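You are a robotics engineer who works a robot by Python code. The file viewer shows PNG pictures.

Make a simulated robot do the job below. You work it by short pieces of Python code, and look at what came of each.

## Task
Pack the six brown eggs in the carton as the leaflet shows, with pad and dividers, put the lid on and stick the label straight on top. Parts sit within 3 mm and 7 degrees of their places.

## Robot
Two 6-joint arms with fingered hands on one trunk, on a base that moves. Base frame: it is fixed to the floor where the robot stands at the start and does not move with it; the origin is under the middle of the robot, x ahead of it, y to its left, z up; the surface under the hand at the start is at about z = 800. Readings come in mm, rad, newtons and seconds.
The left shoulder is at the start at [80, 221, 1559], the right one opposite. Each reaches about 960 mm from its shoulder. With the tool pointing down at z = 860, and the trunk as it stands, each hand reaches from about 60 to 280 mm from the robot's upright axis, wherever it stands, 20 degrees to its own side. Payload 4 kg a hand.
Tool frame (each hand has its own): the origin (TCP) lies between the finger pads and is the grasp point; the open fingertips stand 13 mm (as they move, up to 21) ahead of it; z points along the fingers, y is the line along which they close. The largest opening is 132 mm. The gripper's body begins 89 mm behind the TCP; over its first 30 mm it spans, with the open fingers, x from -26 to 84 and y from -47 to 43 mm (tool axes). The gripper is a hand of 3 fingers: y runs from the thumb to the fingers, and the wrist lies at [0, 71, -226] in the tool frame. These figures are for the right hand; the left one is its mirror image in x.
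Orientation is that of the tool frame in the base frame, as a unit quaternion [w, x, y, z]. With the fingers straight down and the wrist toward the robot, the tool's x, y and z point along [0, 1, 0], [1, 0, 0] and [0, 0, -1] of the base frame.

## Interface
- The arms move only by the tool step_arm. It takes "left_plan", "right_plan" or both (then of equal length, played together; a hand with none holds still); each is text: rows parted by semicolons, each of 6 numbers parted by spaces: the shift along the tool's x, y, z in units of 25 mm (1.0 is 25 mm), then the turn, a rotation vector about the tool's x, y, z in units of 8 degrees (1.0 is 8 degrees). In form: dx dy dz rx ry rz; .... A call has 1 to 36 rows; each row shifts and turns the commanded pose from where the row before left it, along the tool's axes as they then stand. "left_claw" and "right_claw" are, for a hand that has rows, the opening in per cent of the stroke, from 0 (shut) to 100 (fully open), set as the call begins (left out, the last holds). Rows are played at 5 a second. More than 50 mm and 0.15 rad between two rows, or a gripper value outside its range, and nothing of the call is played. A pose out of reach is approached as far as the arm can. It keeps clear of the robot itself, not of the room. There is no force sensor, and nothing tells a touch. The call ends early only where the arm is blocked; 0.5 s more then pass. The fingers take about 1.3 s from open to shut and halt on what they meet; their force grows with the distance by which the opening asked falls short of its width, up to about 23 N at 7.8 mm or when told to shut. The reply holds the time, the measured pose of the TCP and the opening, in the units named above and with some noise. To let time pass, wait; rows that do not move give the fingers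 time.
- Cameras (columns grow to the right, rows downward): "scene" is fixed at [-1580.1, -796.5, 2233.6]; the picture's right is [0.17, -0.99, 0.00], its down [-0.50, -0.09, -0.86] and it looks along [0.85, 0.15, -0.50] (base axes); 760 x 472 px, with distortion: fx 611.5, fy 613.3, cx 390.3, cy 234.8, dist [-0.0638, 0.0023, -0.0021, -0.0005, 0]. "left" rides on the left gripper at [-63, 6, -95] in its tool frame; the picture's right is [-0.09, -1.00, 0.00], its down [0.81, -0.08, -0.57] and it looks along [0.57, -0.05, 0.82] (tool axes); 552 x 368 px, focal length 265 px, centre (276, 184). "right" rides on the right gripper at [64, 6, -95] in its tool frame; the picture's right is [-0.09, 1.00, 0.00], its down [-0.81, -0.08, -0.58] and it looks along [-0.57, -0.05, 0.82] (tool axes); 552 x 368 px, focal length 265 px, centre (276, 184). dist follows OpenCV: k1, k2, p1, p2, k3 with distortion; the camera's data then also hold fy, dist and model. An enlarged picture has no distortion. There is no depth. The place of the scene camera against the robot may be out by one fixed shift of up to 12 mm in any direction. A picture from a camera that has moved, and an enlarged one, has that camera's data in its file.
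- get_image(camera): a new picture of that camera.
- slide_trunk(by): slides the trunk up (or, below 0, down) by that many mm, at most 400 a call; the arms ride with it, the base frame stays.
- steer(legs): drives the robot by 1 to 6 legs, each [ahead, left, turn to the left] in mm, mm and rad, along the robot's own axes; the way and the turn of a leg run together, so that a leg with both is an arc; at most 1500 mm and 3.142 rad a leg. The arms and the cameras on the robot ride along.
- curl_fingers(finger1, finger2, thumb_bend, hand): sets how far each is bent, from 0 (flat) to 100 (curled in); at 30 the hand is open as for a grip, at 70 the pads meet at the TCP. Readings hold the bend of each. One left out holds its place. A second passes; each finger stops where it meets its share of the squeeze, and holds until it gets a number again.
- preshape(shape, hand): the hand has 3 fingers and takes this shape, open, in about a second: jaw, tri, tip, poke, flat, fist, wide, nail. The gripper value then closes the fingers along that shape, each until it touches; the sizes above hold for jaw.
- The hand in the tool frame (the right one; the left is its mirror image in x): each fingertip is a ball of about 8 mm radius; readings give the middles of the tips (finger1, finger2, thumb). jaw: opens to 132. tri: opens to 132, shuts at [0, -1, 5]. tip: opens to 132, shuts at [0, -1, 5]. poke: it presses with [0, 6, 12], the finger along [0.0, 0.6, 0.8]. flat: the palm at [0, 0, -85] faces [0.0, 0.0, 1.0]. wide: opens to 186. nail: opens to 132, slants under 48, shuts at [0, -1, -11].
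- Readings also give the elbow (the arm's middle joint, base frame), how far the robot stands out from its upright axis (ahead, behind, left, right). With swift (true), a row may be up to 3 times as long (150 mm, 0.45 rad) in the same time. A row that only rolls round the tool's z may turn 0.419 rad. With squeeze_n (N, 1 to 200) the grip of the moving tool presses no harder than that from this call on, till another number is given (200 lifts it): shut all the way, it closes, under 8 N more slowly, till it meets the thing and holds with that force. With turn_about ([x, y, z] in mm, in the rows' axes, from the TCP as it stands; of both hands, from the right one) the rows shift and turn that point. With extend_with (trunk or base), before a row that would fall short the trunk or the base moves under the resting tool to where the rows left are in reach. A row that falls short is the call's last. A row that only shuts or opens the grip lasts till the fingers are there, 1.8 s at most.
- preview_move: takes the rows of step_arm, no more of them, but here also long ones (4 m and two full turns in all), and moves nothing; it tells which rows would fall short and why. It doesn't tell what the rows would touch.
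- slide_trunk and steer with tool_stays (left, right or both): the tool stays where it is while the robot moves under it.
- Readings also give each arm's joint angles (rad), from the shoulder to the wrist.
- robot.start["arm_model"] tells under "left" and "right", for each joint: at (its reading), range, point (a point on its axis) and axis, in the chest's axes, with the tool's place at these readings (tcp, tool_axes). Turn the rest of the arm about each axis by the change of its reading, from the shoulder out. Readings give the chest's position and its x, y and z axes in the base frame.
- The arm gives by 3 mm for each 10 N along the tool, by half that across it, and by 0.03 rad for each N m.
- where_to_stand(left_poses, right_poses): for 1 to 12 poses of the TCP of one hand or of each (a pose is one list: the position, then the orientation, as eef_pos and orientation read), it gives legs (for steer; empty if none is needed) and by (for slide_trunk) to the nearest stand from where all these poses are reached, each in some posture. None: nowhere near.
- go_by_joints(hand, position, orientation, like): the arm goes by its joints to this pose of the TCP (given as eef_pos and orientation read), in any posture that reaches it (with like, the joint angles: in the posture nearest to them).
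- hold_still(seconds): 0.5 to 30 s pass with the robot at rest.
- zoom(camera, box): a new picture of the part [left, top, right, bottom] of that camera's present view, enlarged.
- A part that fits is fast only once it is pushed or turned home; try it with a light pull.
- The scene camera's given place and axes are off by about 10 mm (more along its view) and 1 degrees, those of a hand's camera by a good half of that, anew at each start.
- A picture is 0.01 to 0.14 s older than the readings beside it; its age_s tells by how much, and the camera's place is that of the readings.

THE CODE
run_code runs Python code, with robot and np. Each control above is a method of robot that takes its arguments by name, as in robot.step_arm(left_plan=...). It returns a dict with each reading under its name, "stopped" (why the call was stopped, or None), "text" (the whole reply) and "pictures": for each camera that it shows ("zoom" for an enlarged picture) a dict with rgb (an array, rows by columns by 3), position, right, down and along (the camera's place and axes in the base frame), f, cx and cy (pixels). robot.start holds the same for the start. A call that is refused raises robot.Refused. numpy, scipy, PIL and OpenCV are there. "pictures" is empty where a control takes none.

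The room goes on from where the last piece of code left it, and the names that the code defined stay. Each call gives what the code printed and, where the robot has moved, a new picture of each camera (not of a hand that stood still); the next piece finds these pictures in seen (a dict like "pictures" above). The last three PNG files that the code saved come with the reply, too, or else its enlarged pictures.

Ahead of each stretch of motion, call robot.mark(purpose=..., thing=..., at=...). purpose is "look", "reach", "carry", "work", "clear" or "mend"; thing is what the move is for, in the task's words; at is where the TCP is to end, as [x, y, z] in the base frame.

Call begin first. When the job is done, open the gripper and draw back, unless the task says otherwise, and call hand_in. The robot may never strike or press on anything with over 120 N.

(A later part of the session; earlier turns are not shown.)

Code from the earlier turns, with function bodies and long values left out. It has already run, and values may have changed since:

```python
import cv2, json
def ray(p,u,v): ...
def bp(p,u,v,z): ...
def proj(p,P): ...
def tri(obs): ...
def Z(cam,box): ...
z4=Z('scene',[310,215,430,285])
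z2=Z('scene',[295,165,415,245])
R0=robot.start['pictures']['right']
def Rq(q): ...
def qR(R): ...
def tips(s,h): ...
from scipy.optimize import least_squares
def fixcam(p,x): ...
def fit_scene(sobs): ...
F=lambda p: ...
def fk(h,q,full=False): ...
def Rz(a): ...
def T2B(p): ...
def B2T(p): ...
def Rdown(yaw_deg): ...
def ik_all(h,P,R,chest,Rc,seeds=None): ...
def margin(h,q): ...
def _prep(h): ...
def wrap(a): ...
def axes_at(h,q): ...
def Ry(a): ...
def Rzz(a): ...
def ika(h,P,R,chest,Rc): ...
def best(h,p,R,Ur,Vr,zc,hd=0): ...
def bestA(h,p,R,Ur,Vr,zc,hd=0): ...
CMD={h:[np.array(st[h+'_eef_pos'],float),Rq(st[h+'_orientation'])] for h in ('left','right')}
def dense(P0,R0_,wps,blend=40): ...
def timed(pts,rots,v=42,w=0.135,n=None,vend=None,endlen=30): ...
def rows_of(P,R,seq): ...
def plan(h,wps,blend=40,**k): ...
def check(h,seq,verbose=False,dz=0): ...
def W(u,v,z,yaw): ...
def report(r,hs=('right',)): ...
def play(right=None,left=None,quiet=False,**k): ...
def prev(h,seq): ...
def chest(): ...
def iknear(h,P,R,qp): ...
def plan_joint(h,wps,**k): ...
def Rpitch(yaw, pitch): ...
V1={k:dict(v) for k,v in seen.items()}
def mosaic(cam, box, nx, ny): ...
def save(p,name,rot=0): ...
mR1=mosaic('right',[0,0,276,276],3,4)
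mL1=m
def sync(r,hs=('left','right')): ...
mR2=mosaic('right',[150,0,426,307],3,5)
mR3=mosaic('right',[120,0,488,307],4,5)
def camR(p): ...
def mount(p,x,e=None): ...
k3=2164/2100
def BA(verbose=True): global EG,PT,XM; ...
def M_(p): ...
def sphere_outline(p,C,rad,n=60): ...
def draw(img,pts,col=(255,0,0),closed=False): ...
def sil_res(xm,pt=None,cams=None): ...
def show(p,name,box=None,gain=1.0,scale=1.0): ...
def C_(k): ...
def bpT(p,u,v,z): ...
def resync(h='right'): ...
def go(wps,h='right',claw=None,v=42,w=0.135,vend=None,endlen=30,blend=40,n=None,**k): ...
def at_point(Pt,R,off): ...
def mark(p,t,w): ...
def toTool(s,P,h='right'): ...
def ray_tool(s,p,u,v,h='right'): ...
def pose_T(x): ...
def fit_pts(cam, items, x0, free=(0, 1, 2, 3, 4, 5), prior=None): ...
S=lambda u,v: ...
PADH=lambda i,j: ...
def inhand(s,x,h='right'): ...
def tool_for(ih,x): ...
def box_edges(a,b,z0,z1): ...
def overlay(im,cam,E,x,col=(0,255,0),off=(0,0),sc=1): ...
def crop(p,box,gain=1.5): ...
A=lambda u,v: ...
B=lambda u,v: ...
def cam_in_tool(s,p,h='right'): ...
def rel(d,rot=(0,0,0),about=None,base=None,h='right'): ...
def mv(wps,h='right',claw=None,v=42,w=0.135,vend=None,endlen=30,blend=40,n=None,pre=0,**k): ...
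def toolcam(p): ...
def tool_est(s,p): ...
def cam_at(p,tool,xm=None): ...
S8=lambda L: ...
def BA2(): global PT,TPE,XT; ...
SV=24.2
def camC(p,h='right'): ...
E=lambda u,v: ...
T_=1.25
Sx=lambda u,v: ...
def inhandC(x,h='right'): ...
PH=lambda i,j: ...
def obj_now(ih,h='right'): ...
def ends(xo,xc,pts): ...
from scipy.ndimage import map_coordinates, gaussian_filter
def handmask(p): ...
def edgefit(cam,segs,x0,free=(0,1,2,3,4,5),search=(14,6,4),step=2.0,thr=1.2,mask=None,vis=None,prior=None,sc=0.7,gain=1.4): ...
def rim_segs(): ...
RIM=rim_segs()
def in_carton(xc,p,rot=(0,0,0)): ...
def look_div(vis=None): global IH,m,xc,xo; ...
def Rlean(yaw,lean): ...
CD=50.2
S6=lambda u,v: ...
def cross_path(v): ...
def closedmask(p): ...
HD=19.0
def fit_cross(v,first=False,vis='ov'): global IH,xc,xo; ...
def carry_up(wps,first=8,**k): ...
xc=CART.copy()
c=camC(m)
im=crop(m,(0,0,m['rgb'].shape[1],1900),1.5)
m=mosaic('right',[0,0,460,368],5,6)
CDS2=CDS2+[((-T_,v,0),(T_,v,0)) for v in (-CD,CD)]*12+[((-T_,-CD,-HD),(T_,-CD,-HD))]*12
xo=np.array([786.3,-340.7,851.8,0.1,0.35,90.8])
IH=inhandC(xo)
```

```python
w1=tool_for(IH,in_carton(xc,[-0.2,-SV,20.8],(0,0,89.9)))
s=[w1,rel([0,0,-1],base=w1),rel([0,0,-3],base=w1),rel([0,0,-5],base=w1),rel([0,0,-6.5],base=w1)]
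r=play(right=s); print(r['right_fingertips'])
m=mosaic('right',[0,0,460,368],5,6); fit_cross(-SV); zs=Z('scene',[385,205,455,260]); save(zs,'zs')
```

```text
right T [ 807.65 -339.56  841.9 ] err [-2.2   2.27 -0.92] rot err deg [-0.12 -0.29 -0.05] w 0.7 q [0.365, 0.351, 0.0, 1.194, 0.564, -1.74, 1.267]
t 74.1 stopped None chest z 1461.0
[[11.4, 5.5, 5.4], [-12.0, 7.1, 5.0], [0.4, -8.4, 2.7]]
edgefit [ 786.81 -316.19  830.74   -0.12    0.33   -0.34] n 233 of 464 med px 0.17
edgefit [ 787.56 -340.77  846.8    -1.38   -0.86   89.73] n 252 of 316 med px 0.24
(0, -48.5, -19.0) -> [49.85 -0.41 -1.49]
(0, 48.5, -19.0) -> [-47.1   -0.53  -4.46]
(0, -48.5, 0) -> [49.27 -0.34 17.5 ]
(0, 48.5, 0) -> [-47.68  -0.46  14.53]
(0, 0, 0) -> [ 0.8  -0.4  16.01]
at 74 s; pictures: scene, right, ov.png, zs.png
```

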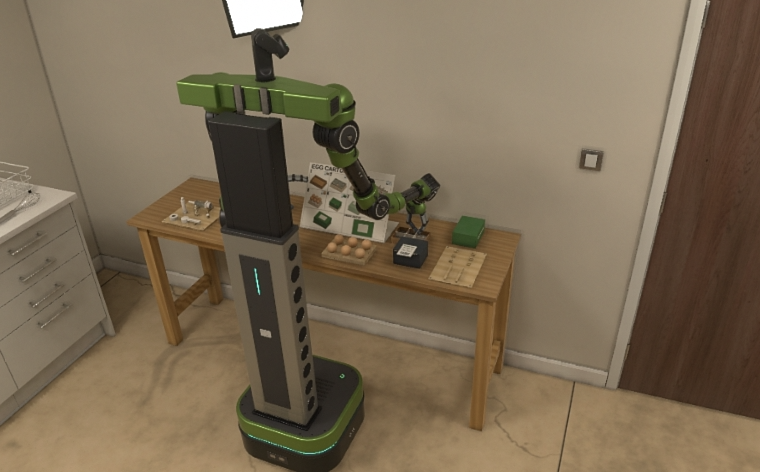

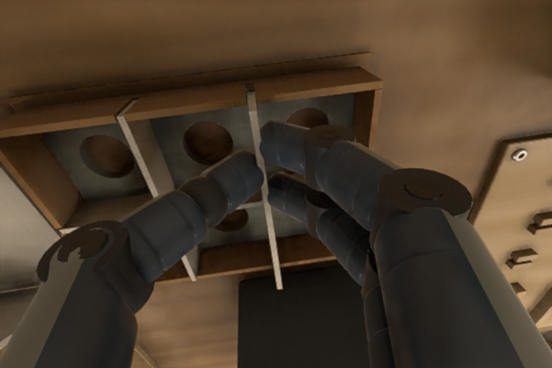

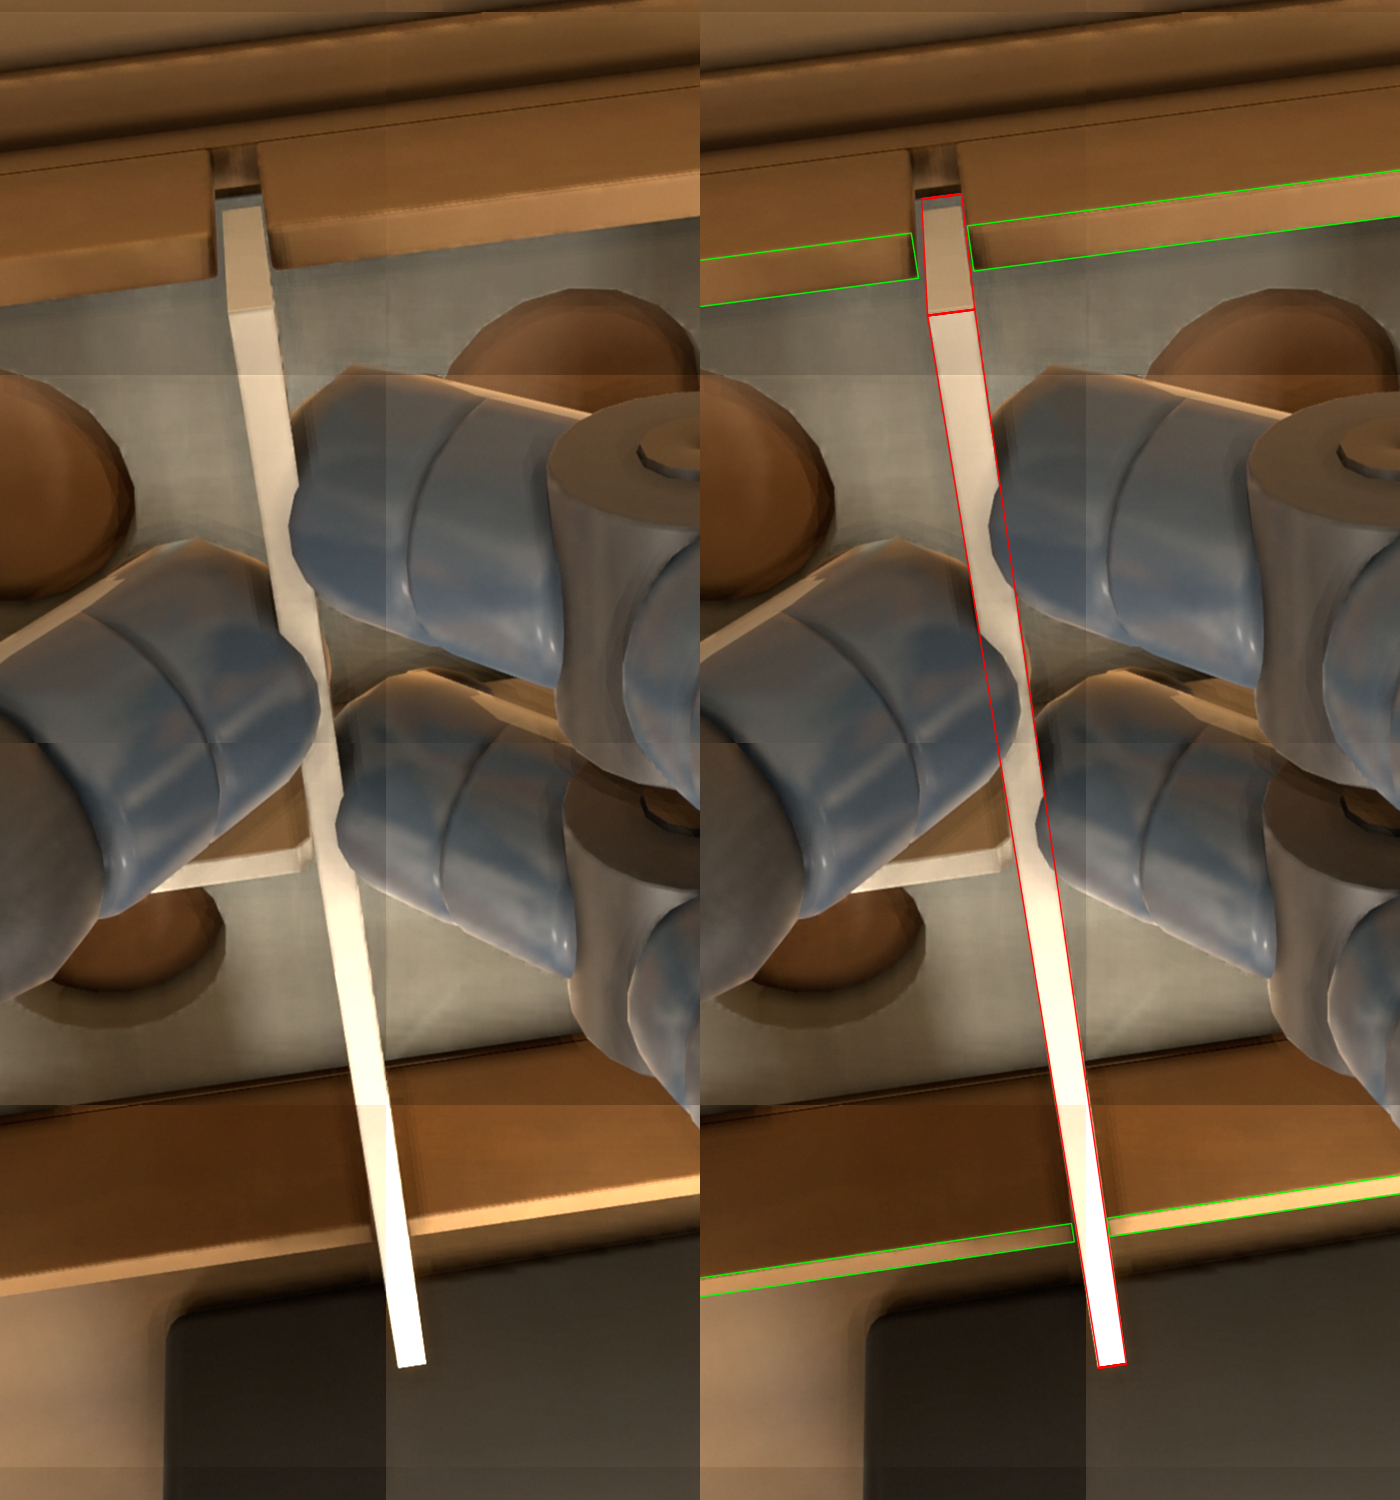

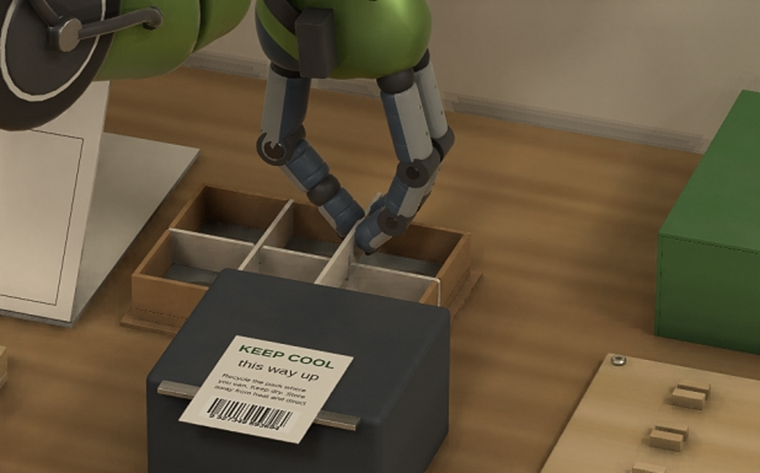

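```python
IH=inhandC([786.3,-340.8,844.6,-0.2,0.1,89.9])
r=mv([rel([0.15,0.2,-14.1],(0,0,-0.2),about=[786.3,-340.8,844.6])],v=3.5); print(r['right_fingertips'])
m=mosaic('right',[0,0,460,368],5,6); fit_cross(-SV); zs=Z('scene',[385,205,455,260]); save(zs,'zs')
```

```text
right 6 rows; min margin 0.28 max step 0.04 end q [ 0.36  0.38  0.    1.1   0.56 -1.69  1.24]
right T [ 809.06 -339.48  828.1 ] err [-0.94  2.23 -0.62] rot err deg [ 0.09 -0.17 -0.08] w 0.7 q [0.363, 0.358, 0.0, 1.143, 0.562, -1.702, 1.251]
t 75.6 stopped None chest z 1461.0
[[11.4, 5.5, 5.4], [-12.0, 7.1, 5.0], [0.4, -8.4, 2.7]]
edgefit [ 787.28 -316.53  830.51   -0.17    0.22    0.01] n 216 of 464 med px 0.23
edgefit [ 786.45 -340.58  830.76   -0.28    0.21   89.76] n 260 of 316 med px 0.14
(0, -48.5, -19.0) -> [ 47.75  -0.1  -18.6 ]
(0, 48.5, -19.0) -> [-49.25   0.32 -19.04]
(0, -48.5, 0) -> [47.66 -0.06  0.4 ]
(0, 48.5, 0) -> [-49.34   0.36  -0.04]
(0, 0, 0) -> [-0.84  0.15  0.18]
at 76 s; pictures: scene, right, ov.png, zs.png
```

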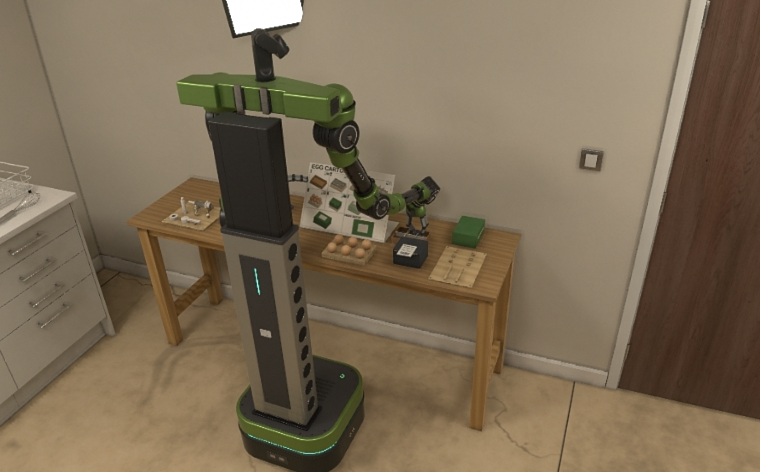

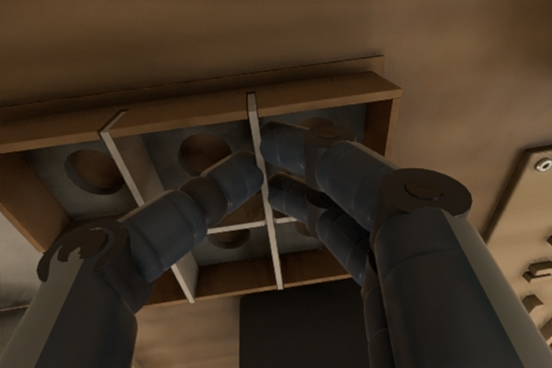

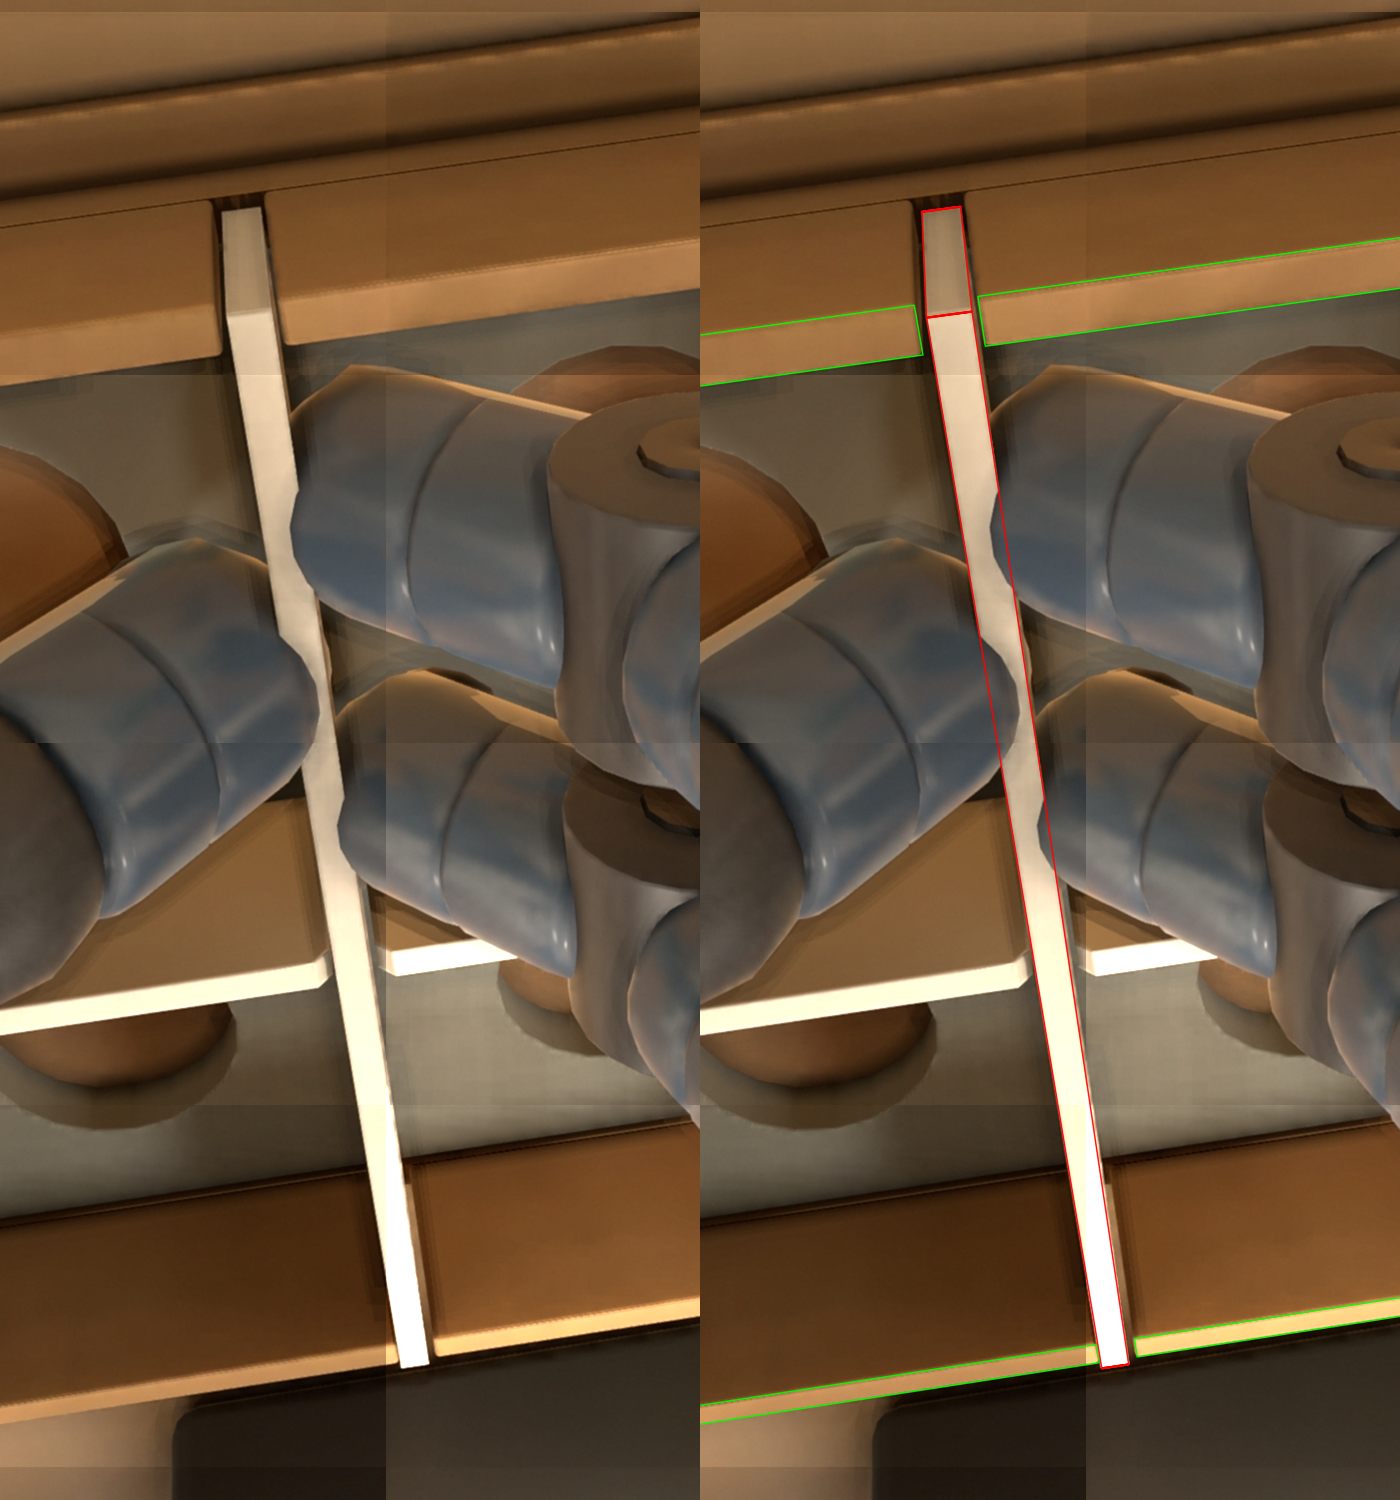

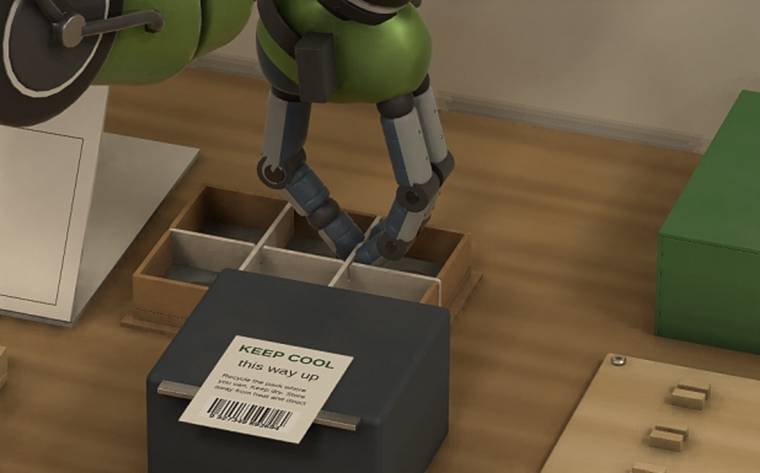

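```python
CART=xc.copy();CART[3:5]=0
def egg_outline(cam,C,a,c,ax=(0,0,1),n=72):
    ax=np.array(ax,float);ax/=np.linalg.norm(ax);Mx=a*(np.eye(3)-np.outer(ax,ax))+c*np.outer(ax,ax)
    o=np.linalg.solve(Mx,cam['position']-C);D=np.linalg.norm(o);d=o/D;u=np.cross(d,[0.31,0.52,0.1]);u/=np.linalg.norm(u);v=np.cross(d,u)
    t=np.linspace(0,2*np.pi,n,endpoint=False);X=d/D+np.sqrt(1-1/D**2)*(np.cos(t)[:,None]*u+np.sin(t)[:,None]*v)
    return proj(cam,C+X@Mx.T)
c1=cam_at(mR1,TPE['1']);c2=cam_at(mR2,TPE['2']);c3=cam_at(mR3,TPE['3']);c0=cam_at(R0,TPE['0'])
N_=None
EB={'fr':[(c1,(965,1112,940,1090)),(c2,(933,1071,1300,1451)),(c3,tuple(k3*np.array((1111,1274,1520,1706)))),(c0,(231,280,146,202))],'nr':[(c1,(1205,1343,971,1120)),(c2,(1156,1301,1295,1446)),(c3,tuple(k3*np.array((1369,1544,1515,1701)))),(c0,(144,199,139,195))],
'fm':[(c1,(975,1107,1100,1243)),(c2,(926,1053,N_,1583)),(c0,(231,290,68,132))],'nm':[(c1,(1193,1322,1127,1269)),(c2,(1133,1266,N_,1579)),(c0,(126,193,57,123))],'fl':[(c1,(982,1103,N_,1374)),(c2,(919,1037,N_,1697))],'nl':[(c1,(1185,1303,N_,1396)),(c2,(1112,1236,N_,1694))]}
nm=list(EB)
def f(x):
    r=[]
    for i,k in enumerate(nm):
        C=T2B([x[5+2*i],x[6+2*i],x[2]])
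        for cam,bb in EB[k]:
            o=egg_outline(cam,C,x[0],x[1],T2B([x[3],x[4],1]),200);e=(o[:,0].min(),o[:,0].max(),o[:,1].min(),o[:,1].max())
            r+=[(p-q)*(1 if cam['f']>1000 else 2) for p,q in zip(e,bb) if q is not None]
    return np.array(r)
s=least_squares(f,[21,27,835,0,0,627,-165,560,-165,627,-105,560,-105,627,-45,560,-45]); print(s.x[:5],np.sqrt(np.mean(s.fun**2)))
EGG={k:np.array([s.x[5+2*i],s.x[6+2*i],s.x[2]]) for i,k in enumerate(nm)}; print(EGG); EA,EC=s.x[:2]
print('dispenser',[B2T(tri([(c2,*a),(c3,b[0]*k3,b[1]*k3)])[0]) for a,b in [((803,600),(968,802)),((1351,590),(1694,790)),((805,1082),(965,1352)),((1257,1072),(1528,1342)),((1391,631),(1743,843)),((1300,1044),(1586,1313))]])
print('leaflet top right',B2T(tri([(F(z2),618,60),(mL1,*proj(mL1,bp(V1['left'],152,64,1060)))])[0]))
```

```text
[ 20.82  26.   837.98  -0.11  -0.16] 1.3230928942167002
{'fr': array([ 626.2 , -169.11,  837.98]), 'nr': array([ 556.05, -169.8 ,  837.98]), 'fm': array([ 625.57, -104.94,  837.98]), 'nm': array([ 555.42, -105.58,  837.98]), 'fl': array([625.2 , -39.87, 837.98]), 'nl': array([554.7 , -40.28, 837.98])}
dispenser [array([ 689.76, -425.7 ,  872.69]), array([ 582.06, -426.  ,  873.76]), array([ 689.17, -310.08,  875.58]), array([ 581.35, -311.19,  876.04]), array([ 573.39, -418.31,  876.03]), array([ 573.  , -319.95,  877.16])]
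leaflet top right [ 871.2  -211.21 1062.64]
at 76 s; pictures: none, as the robot has not moved
```

```python
def smooth(p):
    if 'g' not in p: p['g']=gaussian_filter(p['rgb'].astype(np.float32),(1.0,1.0,0))
    return p['g']
def egg_par(x): return T2B(x[:3]),T2B([np.tan(np.radians(x[3])),np.tan(np.radians(x[4])),1])
def egg_resid(cam,x,a,c,pts):
    C,ax=egg_par(x);ax=ax/np.linalg.norm(ax);Mi=(np.eye(3)-np.outer(ax,ax))/a+np.outer(ax,ax)/c
    d=cam['along']+((pts[:,0]-cam['cx'])/cam['f'])[:,None]*cam['right']+((pts[:,1]-cam['cy'])/cam['f'])[:,None]*cam['down']
    d=d@Mi.T;d/=np.linalg.norm(d,axis=1)[:,None];o=Mi@(C-cam['position'])
    return (np.linalg.norm(np.cross(o,d),axis=1)-1)*a      # mm
def egg_edges(cam,x,a,c,sr,others=(),mask=None,zmin=None,thr=1.0,n=120):
    C,ax=egg_par(x);uv=egg_outline(cam,C,a,c,ax,n);tg=np.roll(uv,-1,0)-np.roll(uv,1,0);tg/=np.linalg.norm(tg,axis=1)[:,None];nr=np.c_[-tg[:,1],tg[:,0]]
    g=smooth(cam);Hh,Ww=g.shape[:2];ok=(uv[:,0]>sr+2)&(uv[:,0]<Ww-sr-3)&(uv[:,1]>sr+2)&(uv[:,1]<Hh-sr-3)
    for y in others: ok&=egg_resid(cam,y,a,c,uv)>1.5
    if zmin is not None:
        d=cam['along']+((uv[:,0]-cam['cx'])/cam['f'])[:,None]*cam['right']+((uv[:,1]-cam['cy'])/cam['f'])[:,None]*cam['down'];d/=np.linalg.norm(d,axis=1)[:,None]
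        ok&=(cam['position']+d*(d@(C-cam['position']))[:,None])[:,2]>zmin
    s=np.arange(-sr-1,sr+1.01,.5);out=[]
    for i in np.where(ok)[0]:
        if mask is not None and mask[int(uv[i,1]),int(uv[i,0])]: continue
        pr=0
        for k in (-1.5,0,1.5):
            q=uv[i]+tg[i]*k+s[:,None]*nr[i];pr=pr+np.array([map_coordinates(g[...,ch],[q[:,1],q[:,0]],order=1,mode='nearest') for ch in range(3)])/3
        pr=np.vstack([pr*.6,(pr[0]-pr[1])*2.5]);gr=np.linalg.norm(np.gradient(pr,.5,axis=1),axis=0);j=np.argmax(gr[2:-2]*np.exp(-(s[2:-2]/sr)**2*.5))+2
        if gr[j]<thr or gr[j]<gr[j-1] or gr[j]<gr[j+1]: continue
        den=gr[j-1]-2*gr[j]+gr[j+1];out.append(uv[i]+nr[i]*(s[j]+(.25*(gr[j-1]-gr[j+1])/den if den<0 else 0)))
    return np.array(out).reshape(-1,2)
def egg_fit(cams,x0,a,c,others=(),masks=None,zmin=None,shape=False,search=(3,1.5,.8),shift=None,prior=(5,5,5,15,15)):
    # shift: per camera prior (mm) of a free sideways picture offset
    x=np.array(x0,float);x00=x.copy();nc=len(cams);sh=np.zeros((nc,2));shift=shift or [0.01]*nc
    def moved(cam,e): q=dict(cam);q['position']=cam['position']+e[0]*cam['right']+e[1]*cam['down'];return q
    for cam in cams: smooth(cam)
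    for smm in search:
        E=[]
        for i,cam in enumerate(cams):
            k=cam['f']/((T2B(x[:3])-cam['position'])@cam['along'])
            E.append(egg_edges(moved(cam,sh[i]),x,a,c,max(2.0,smm*k),others,None if masks is None else masks[i],zmin))
        def f(y):
            aa,cc=(y[5],y[6]) if shape else (a,c);e=y[7:].reshape(-1,2)
            return np.concatenate([egg_resid(moved(cam,e[i]),y[:5],aa,cc,E[i])/0.15 for i,cam in enumerate(cams) if len(E[i])]+[(y[:5]-x00)/prior,[y[5]-a,y[6]-c],(e/np.array(shift)[:,None]).ravel()])
        so=least_squares(f,np.r_[x,a,c,sh.ravel()],loss='cauchy');x=so.x[:5];sh=so.x[7:].reshape(-1,2)
        if shape: a,c=so.x[5:7]
    egg_fit.E=E;egg_fit.cams=[moved(cam,e) for cam,e in zip(cams,sh)]
    print('egg',x,'a,c %.2f %.2f'%(a,c),'n',[len(e) for e in E],'med mm',[round(float(np.median(np.abs(egg_resid(cm,x,a,c,e)))),2) if len(e) else None for cm,e in zip(egg_fit.cams,E)],'shift',sh.ravel()); return x
def egg_vis(x,a,c,size=330,gain=1.3):
    out=[]
    for cam,E in zip(egg_fit.cams,egg_fit.E):
        C,ax=egg_par(x);o=egg_outline(cam,C,a,c,ax);ce=o.mean(0);h=np.ptp(o,axis=0).max()*.65;s=size/(2*h)
        M=np.array([[s,0,-(ce[0]-h)*s],[0,s,-(ce[1]-h)*s]]);im=np.ascontiguousarray(np.clip(cv2.warpAffine(cam['rgb'],M,(size,size),flags=cv2.INTER_CUBIC)*gain,0,255).astype(np.uint8))
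        draw(im,(o-(ce-h))*s,(0,255,0),True)
        for q in (E-(ce-h))*s: cv2.circle(im,(int(round(q[0])),int(round(q[1]))),1,(255,0,0),-1)
        out.append(im)
    return np.hstack(out)
zE=F(z4); EX={k:np.r_[v,-6,-9] for k,v in EGG.items()}; rows=[]
for k in nm:
    EX[k]=egg_fit([c1,c2,c3,zE],EX[k],20.9,26.5,others=[EX[j] for j in nm if j!=k],zmin=826,shape=True,shift=[.2,.2,.2,2]); rows.append(egg_vis(EX[k],20.9,26.5,280))
show(np.vstack(rows),'ov')
```

```text
egg [ 626.53 -170.06  839.32   -6.93   -8.3 ] a,c 20.93 24.42 n [76, 61, 42, 71] med mm [0.06, 0.08, 0.08, 0.08] shift [ 0.03 -0.2  -0.03  0.07  0.01  0.05  0.32  0.87]
egg [ 556.65 -171.14  839.93   -8.52   -4.11] a,c 20.92 23.73 n [75, 49, 43, 55] med mm [0.07, 0.07, 0.09, 0.09] shift [-0.04 -0.17 -0.04  0.02  0.09  0.44  0.72  0.5 ]
egg [ 625.88 -104.73  838.8    -8.09   -6.3 ] a,c 20.90 24.60 n [57, 45, 9, 65] med mm [0.09, 0.1, 0.06, 0.07] shift [ 0.09 -0.18 -0.16  0.07  0.03  0.06 -0.14  1.14]
egg [ 555.92 -106.14  839.88   -6.76   -5.54] a,c 20.95 23.89 n [63, 47, 10, 54] med mm [0.06, 0.09, 0.1, 0.08] shift [ 0.02 -0.11 -0.06  0.25  0.04 -0.01  0.52  0.55]
egg [625.07 -40.95 840.76  -5.91  -6.39] a,c 20.94 22.77 n [65, 72, 0, 58] med mm [0.05, 0.08, None, 0.07] shift [-0.05 -0.    0.05  0.01 -0.    0.    0.76  0.63]
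egg [555.17 -41.56 840.76  -5.85  -5.88] a,c 20.94 22.88 n [77, 67, 0, 64] med mm [0.07, 0.07, None, 0.07] shift [-0.04  0.01  0.04 -0.01 -0.   -0.    0.78  0.72]
at 76 s; pictures: ov.png
```

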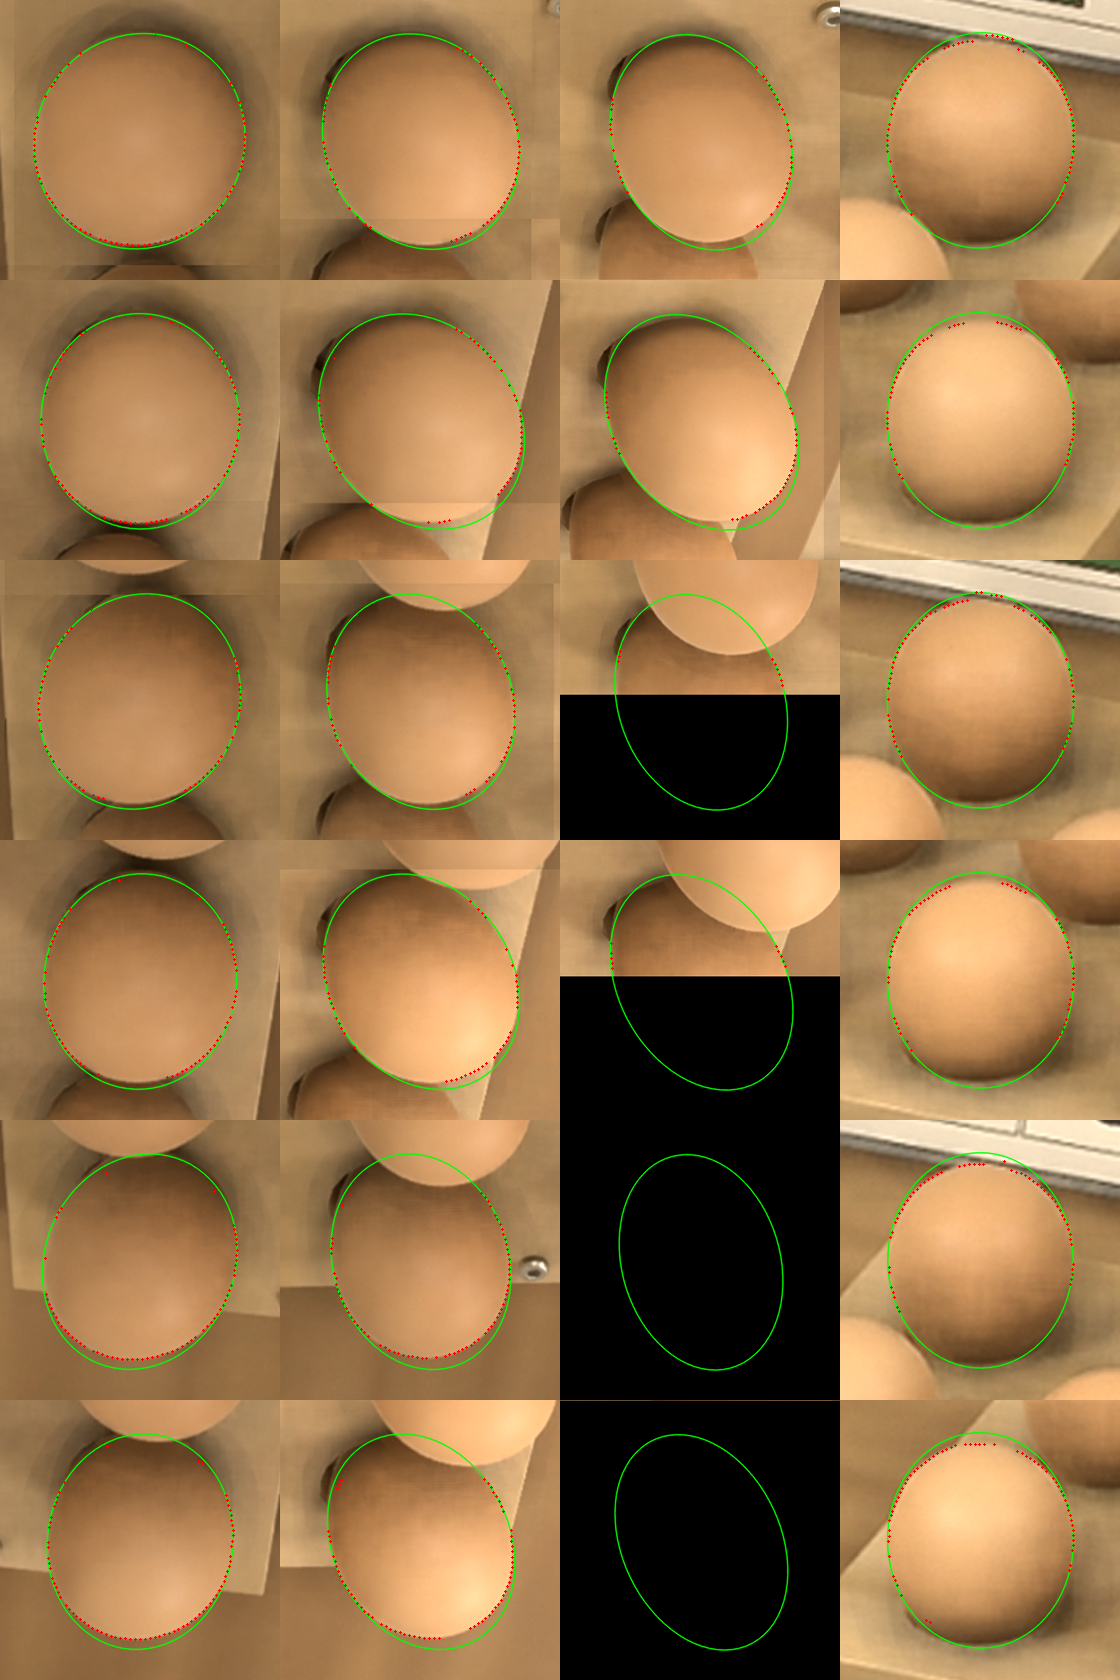

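```python
TT=np.cos(np.linspace(0,np.pi,241))
def profile(sh):   # a, c, k, k2 ; origin at the widest section
    a,c,k,k2=sh; r=np.sqrt(1-TT**2)*(1+k*TT+k2*TT**2); t=np.linspace(-.5,.5,2001); rr=np.sqrt(1-t**2)*(1+k*t+k2*t**2); i=rr.argmax()
    return a*r/rr[i],c*(TT-t[i])
def egg_pts(x,sh,n=90):
    C,ax=egg_par(x);ax=ax/np.linalg.norm(ax);u=np.cross(ax,[1,0,0]);u/=np.linalg.norm(u);v=np.cross(ax,u);r,z=profile(sh);t=np.linspace(0,2*np.pi,n,endpoint=False)
    return (C+z[::3,None,None]*ax+r[::3,None,None]*(np.cos(t)[None,:,None]*u+np.sin(t)[None,:,None]*v)).reshape(-1,3)
def egg_sil(cam,x,sh,n=120):
    X=egg_pts(x,sh);uv=proj(cam,X);t=np.linspace(0,2*np.pi,n,endpoint=False);nr=np.c_[np.cos(t),np.sin(t)];dd=uv@nr.T;i=dd.argmax(0)
    return uv[i],nr,X[i]
def egg_res(cam,x,sh,pts,nr):
    C,ax=egg_par(x);ax=ax/np.linalg.norm(ax);r,z=profile(sh)
    w=-(nr[:,0]*(pts[:,0]-cam['cx'])+nr[:,1]*(pts[:,1]-cam['cy']))/cam['f']
    N=nr[:,:1]*cam['right']+nr[:,1:]*cam['down']+w[:,None]*cam['along'];N/=np.linalg.norm(N,axis=1)[:,None]
    ct=N@ax;stt=np.sqrt(1-ct**2);return (stt[:,None]*r+ct[:,None]*z).max(1)-N@(cam['position']-C)
def egg_meas(cam,x,sh,smm,others=(),mask=None,zmin=None,thr=1.0):
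    uv,nr,X=egg_sil(cam,x,sh);g=smooth(cam);Hh,Ww=g.shape[:2];k=cam['f']/((T2B(x[:3])-cam['position'])@cam['along']);sr=max(2.0,smm*k)
    ok=(uv[:,0]>sr+2)&(uv[:,0]<Ww-sr-3)&(uv[:,1]>sr+2)&(uv[:,1]<Hh-sr-3)
    if zmin is not None: ok&=X[:,2]>zmin
    for y in others:
        o=egg_sil(cam,y,sh,48)[0].astype(np.float32)
        ok&=np.array([cv2.pointPolygonTest(o,(float(q[0]),float(q[1])),True)<-1.5*k for q in uv])
    s=np.arange(-sr-1,sr+1.01,.5);out=[];on=[];tg=np.c_[-nr[:,1],nr[:,0]]
    for i in np.where(ok)[0]:
        if mask is not None and mask[int(uv[i,1]),int(uv[i,0])]: continue
        pr=0
        for kk in (-1.5,0,1.5):
            q=uv[i]+tg[i]*kk+s[:,None]*nr[i];pr=pr+np.array([map_coordinates(g[...,ch],[q[:,1],q[:,0]],order=1,mode='nearest') for ch in range(3)])/3
        pr=np.vstack([pr*.6,(pr[0]-pr[1])*2.5]);gr=np.linalg.norm(np.gradient(pr,.5,axis=1),axis=0);j=np.argmax(gr[2:-2]*np.exp(-(s[2:-2]/sr)**2*.5))+2
        if gr[j]<thr or gr[j]<gr[j-1] or gr[j]<gr[j+1]: continue
        den=gr[j-1]-2*gr[j]+gr[j+1];out.append(uv[i]+nr[i]*(s[j]+(.25*(gr[j-1]-gr[j+1])/den if den<0 else 0)));on.append(nr[i])
    return np.array(out).reshape(-1,2),np.array(on).reshape(-1,2)
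def moved(cam,e): q=dict(cam);q['position']=cam['position']+e[0]*cam['right']+e[1]*cam['down'];return q
def egg_fit(cams,x0,sh,others=(),masks=None,zmin=None,search=(3,1.5,.7),shift=None,prior=(5,5,5,15,15),thr=1.0,quiet=False):
    x=np.array(x0,float);x00=x.copy();nc=len(cams);e=np.zeros((nc,2));shift=np.array(shift or [0.01]*nc)
    for cam in cams: smooth(cam)
    for smm in search:
        E=[egg_meas(moved(cam,e[i]),x,sh,smm,others,None if masks is None else masks[i],zmin,thr) for i,cam in enumerate(cams)]
        def f(y):
            ee=y[5:].reshape(-1,2)
            return np.concatenate([egg_res(moved(cam,ee[i]),y[:5],sh,*E[i])/0.12 for i,cam in enumerate(cams) if len(E[i][0])]+[(y[:5]-x00)/prior,(ee/shift[:,None]).ravel()])
        so=least_squares(f,np.r_[x,e.ravel()],loss='cauchy');x=so.x[:5];e=so.x[5:].reshape(-1,2)
    egg_fit.E=E;egg_fit.cams=[moved(cam,q) for cam,q in zip(cams,e)];egg_fit.e=e
    sd=np.sqrt(np.diag(np.linalg.inv(so.jac.T@so.jac)))[:5]
    if not quiet: print('egg',x,'sd',sd,'n',[len(q[0]) for q in E],'med',[round(float(np.median(np.abs(egg_res(cm,x,sh,*q)))),2) if len(q[0]) else None for cm,q in zip(egg_fit.cams,E)],'shift',e.ravel())
    return x
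def egg_vis(x,sh,size=330,gain=1.3):
    out=[]
    for cam,E in zip(egg_fit.cams,egg_fit.E):
        o=egg_sil(cam,x,sh)[0];ce=(o.max(0)+o.min(0))/2;h=np.ptp(o,axis=0).max()*.65;s=size/(2*h)
        M=np.array([[s,0,-(ce[0]-h)*s],[0,s,-(ce[1]-h)*s]]);im=np.ascontiguousarray(np.clip(cv2.warpAffine(cam['rgb'],M,(size,size),flags=cv2.INTER_CUBIC)*gain,0,255).astype(np.uint8))
        draw(im,(o-(ce-h))*s,(0,255,0),True)
        for q in (E[0]-(ce-h))*s: cv2.circle(im,(int(round(q[0])),int(round(q[1]))),1,(255,0,0),-1)
        out.append(im)
    return np.hstack(out)
SH=np.array([21,26.5,0.1,0.]);DATA={}
for k in nm: EX[k][2]=840.5
for it_ in range(3):
    for k in nm:
        EX[k]=egg_fit([c1,c2,c3,zE],EX[k],SH,others=[EX[j] for j in nm if j!=k],zmin=823,shift=[.2,.2,.2,2],search=(1.5,.7),quiet=it_<2); DATA[k]=(egg_fit.cams,egg_fit.E)
    def f(y): return np.concatenate([egg_res(cm,y[4+5*i:9+5*i],y[:4],*q)/.12 for i,k in enumerate(nm) for cm,q in zip(*DATA[k]) if len(q[0])]+[[y[3]/.02]])
    so=least_squares(f,np.r_[SH,np.ravel([EX[k] for k in nm])],loss='cauchy');SH=so.x[:4]
    for i,k in enumerate(nm): EX[k]=so.x[4+5*i:9+5*i]
    print(SH,'top,bottom',profile(SH)[1][[0,-1]],so.cost)
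print(EX)
```

```text
[21.  26.5  0.1 -0. ] top,bottom [ 23.85 -29.15] 308.1469832148939
[21.  26.5  0.1 -0. ] top,bottom [ 23.81 -29.19] 254.69241336547404
egg [ 626.15 -168.39  837.83   -6.09  -10.01] sd [0.17 0.3  0.27 0.38 0.71] n [81, 62, 47, 60] med [0.04, 0.06, 0.06, 0.09] shift [ 0.8   0.2  -0.01  0.   -0.08 -0.28 -1.24  1.69]
egg [ 555.75 -169.    837.86   -5.25   -8.86] sd [0.23 0.4  0.36 0.49 0.95] n [83, 62, 49, 9] med [0.06, 0.06, 0.05, 0.05] shift [ 0.86  0.25  0.01  0.01 -0.11 -0.16 -1.34  1.67]
egg [ 625.31 -102.47  837.26   -6.57   -7.97] sd [0.17 0.44 0.34 0.41 0.78] n [67, 43, 7, 50] med [0.06, 0.06, 0.02, 0.09] shift [ 1.07  0.35 -0.02 -0.03 -0.04 -0.8  -2.25  2.05]
egg [ 555.03 -103.8   837.9    -4.63  -11.36] sd [0.23 0.49 0.39 0.57 1.03] n [52, 47, 9, 8] med [0.06, 0.07, 0.09, 0.04] shift [ 0.9   0.14 -0.02 -0.   -0.03 -0.41  1.08 -0.77]
egg [625.17 -39.3  838.86  -4.86 -12.61] sd [0.34 0.67 0.48 0.67 1.13] n [53, 54, 0, 51] med [0.05, 0.07, None, 0.1] shift [ 0.13  0.1  -0.17 -0.07 -0.    0.   -0.41  0.93]
egg [555.02 -39.8  838.89  -4.3  -13.34] sd [0.36 0.62 0.46 0.51 1.06] n [66, 56, 0, 39] med [0.07, 0.06, None, 0.11] shift [ 0.13  0.09 -0.22 -0.06 -0.    0.   -0.62  1.34]
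[21.   26.5   0.11  0.  ] top,bottom [ 23.77 -29.23] 245.53185842617714
{'fr': array([ 626.15, -168.39,  837.83,   -6.09,  -10.01]), 'nr': array([ 555.75, -169.  ,  837.86,   -5.25,   -8.86]), 'fm': array([ 625.31, -102.47,  837.26,   -6.57,   -7.97]), 'nm': array([ 555.03, -103.8 ,  837.9 ,   -4.63,  -11.36]), 'fl': array([625.17, -39.3 , 838.86,  -4.86, -12.61]), 'nl': array([555.02, -39.8 , 838.89,  -4.3 , -13.34])}
at 76 s; pictures: none, as the robot has not moved
```

```python
mark('clear','cross divider',rel([0,0,40]))
r=play(right=[tuple(CMD['right'])],right_claw=9)
r=mv([rel([0,0,35]),W(790,-335,900,-105)],blend=12,v=35); ST20=r
m20=mosaic('right',[0,0,460,306],5,5); c20=camC(m20)
xc=edgefit(c20,RIM,CART,mask=handmask(m20)|closedmask(m20),search=(14,6,4),vis='ov',sc=0.55); CART=xc.copy();CART[3:5]=0
mark('reach','egg',W(556,-169,850,-135))
r=mv([W(700,-275,925,-125),W(560,-175,915,-135)],claw=45,blend=40); ST21=r
print(r['right_fingertips'])
m21=mosaic('right',[92,0,552,306],5,5); show(m21,'ov2',scale=0.55)
```

```text
right T [ 807.61 -339.87  828.5 ] err [-2.39  1.84 -0.22] rot err deg [ 0.09 -0.17 -0.08] w 11.2 q [0.365, 0.36, 0.0, 1.14, 0.562, -1.7, 1.248]
t 77.0 stopped None chest z 1461.0
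right 5 rows; min margin 0.22 max step 0.11 end q [ 0.42  0.27  0.    1.45  0.71 -1.79  1.55]
right T [ 788.91 -333.65  898.8 ] err [-1.09  1.35 -1.2 ] rot err deg [ 0.11 -0.12  0.05] w 12.8 q [0.419, 0.257, 0.0, 1.478, 0.71, -1.792, 1.559]
t 78.6 stopped None chest z 1461.0
edgefit [ 787.06 -315.28  830.96   -0.15    0.25   -0.51] n 167 of 464 med px 0.20
right 9 rows; min margin 0.23 max step 0.16 end q [ 0.09 -0.55  0.    2.29  0.54 -1.29  2.23]
right T [ 559.3 -174.9  914.1] err [-0.7  0.1 -0.9] rot err deg [-0.1  -0.33 -0.16] w 59.1 q [0.091, -0.567, 0.0, 2.292, 0.539, -1.265, 2.229]
t 81.6 stopped None chest z 1460.9
[[12.4, 37.9, 5.5], [-11.2, 37.4, 4.8], [-0.1, -39.0, 3.9]]
at 82 s; pictures: scene, right, ov.png, ov2.png
```

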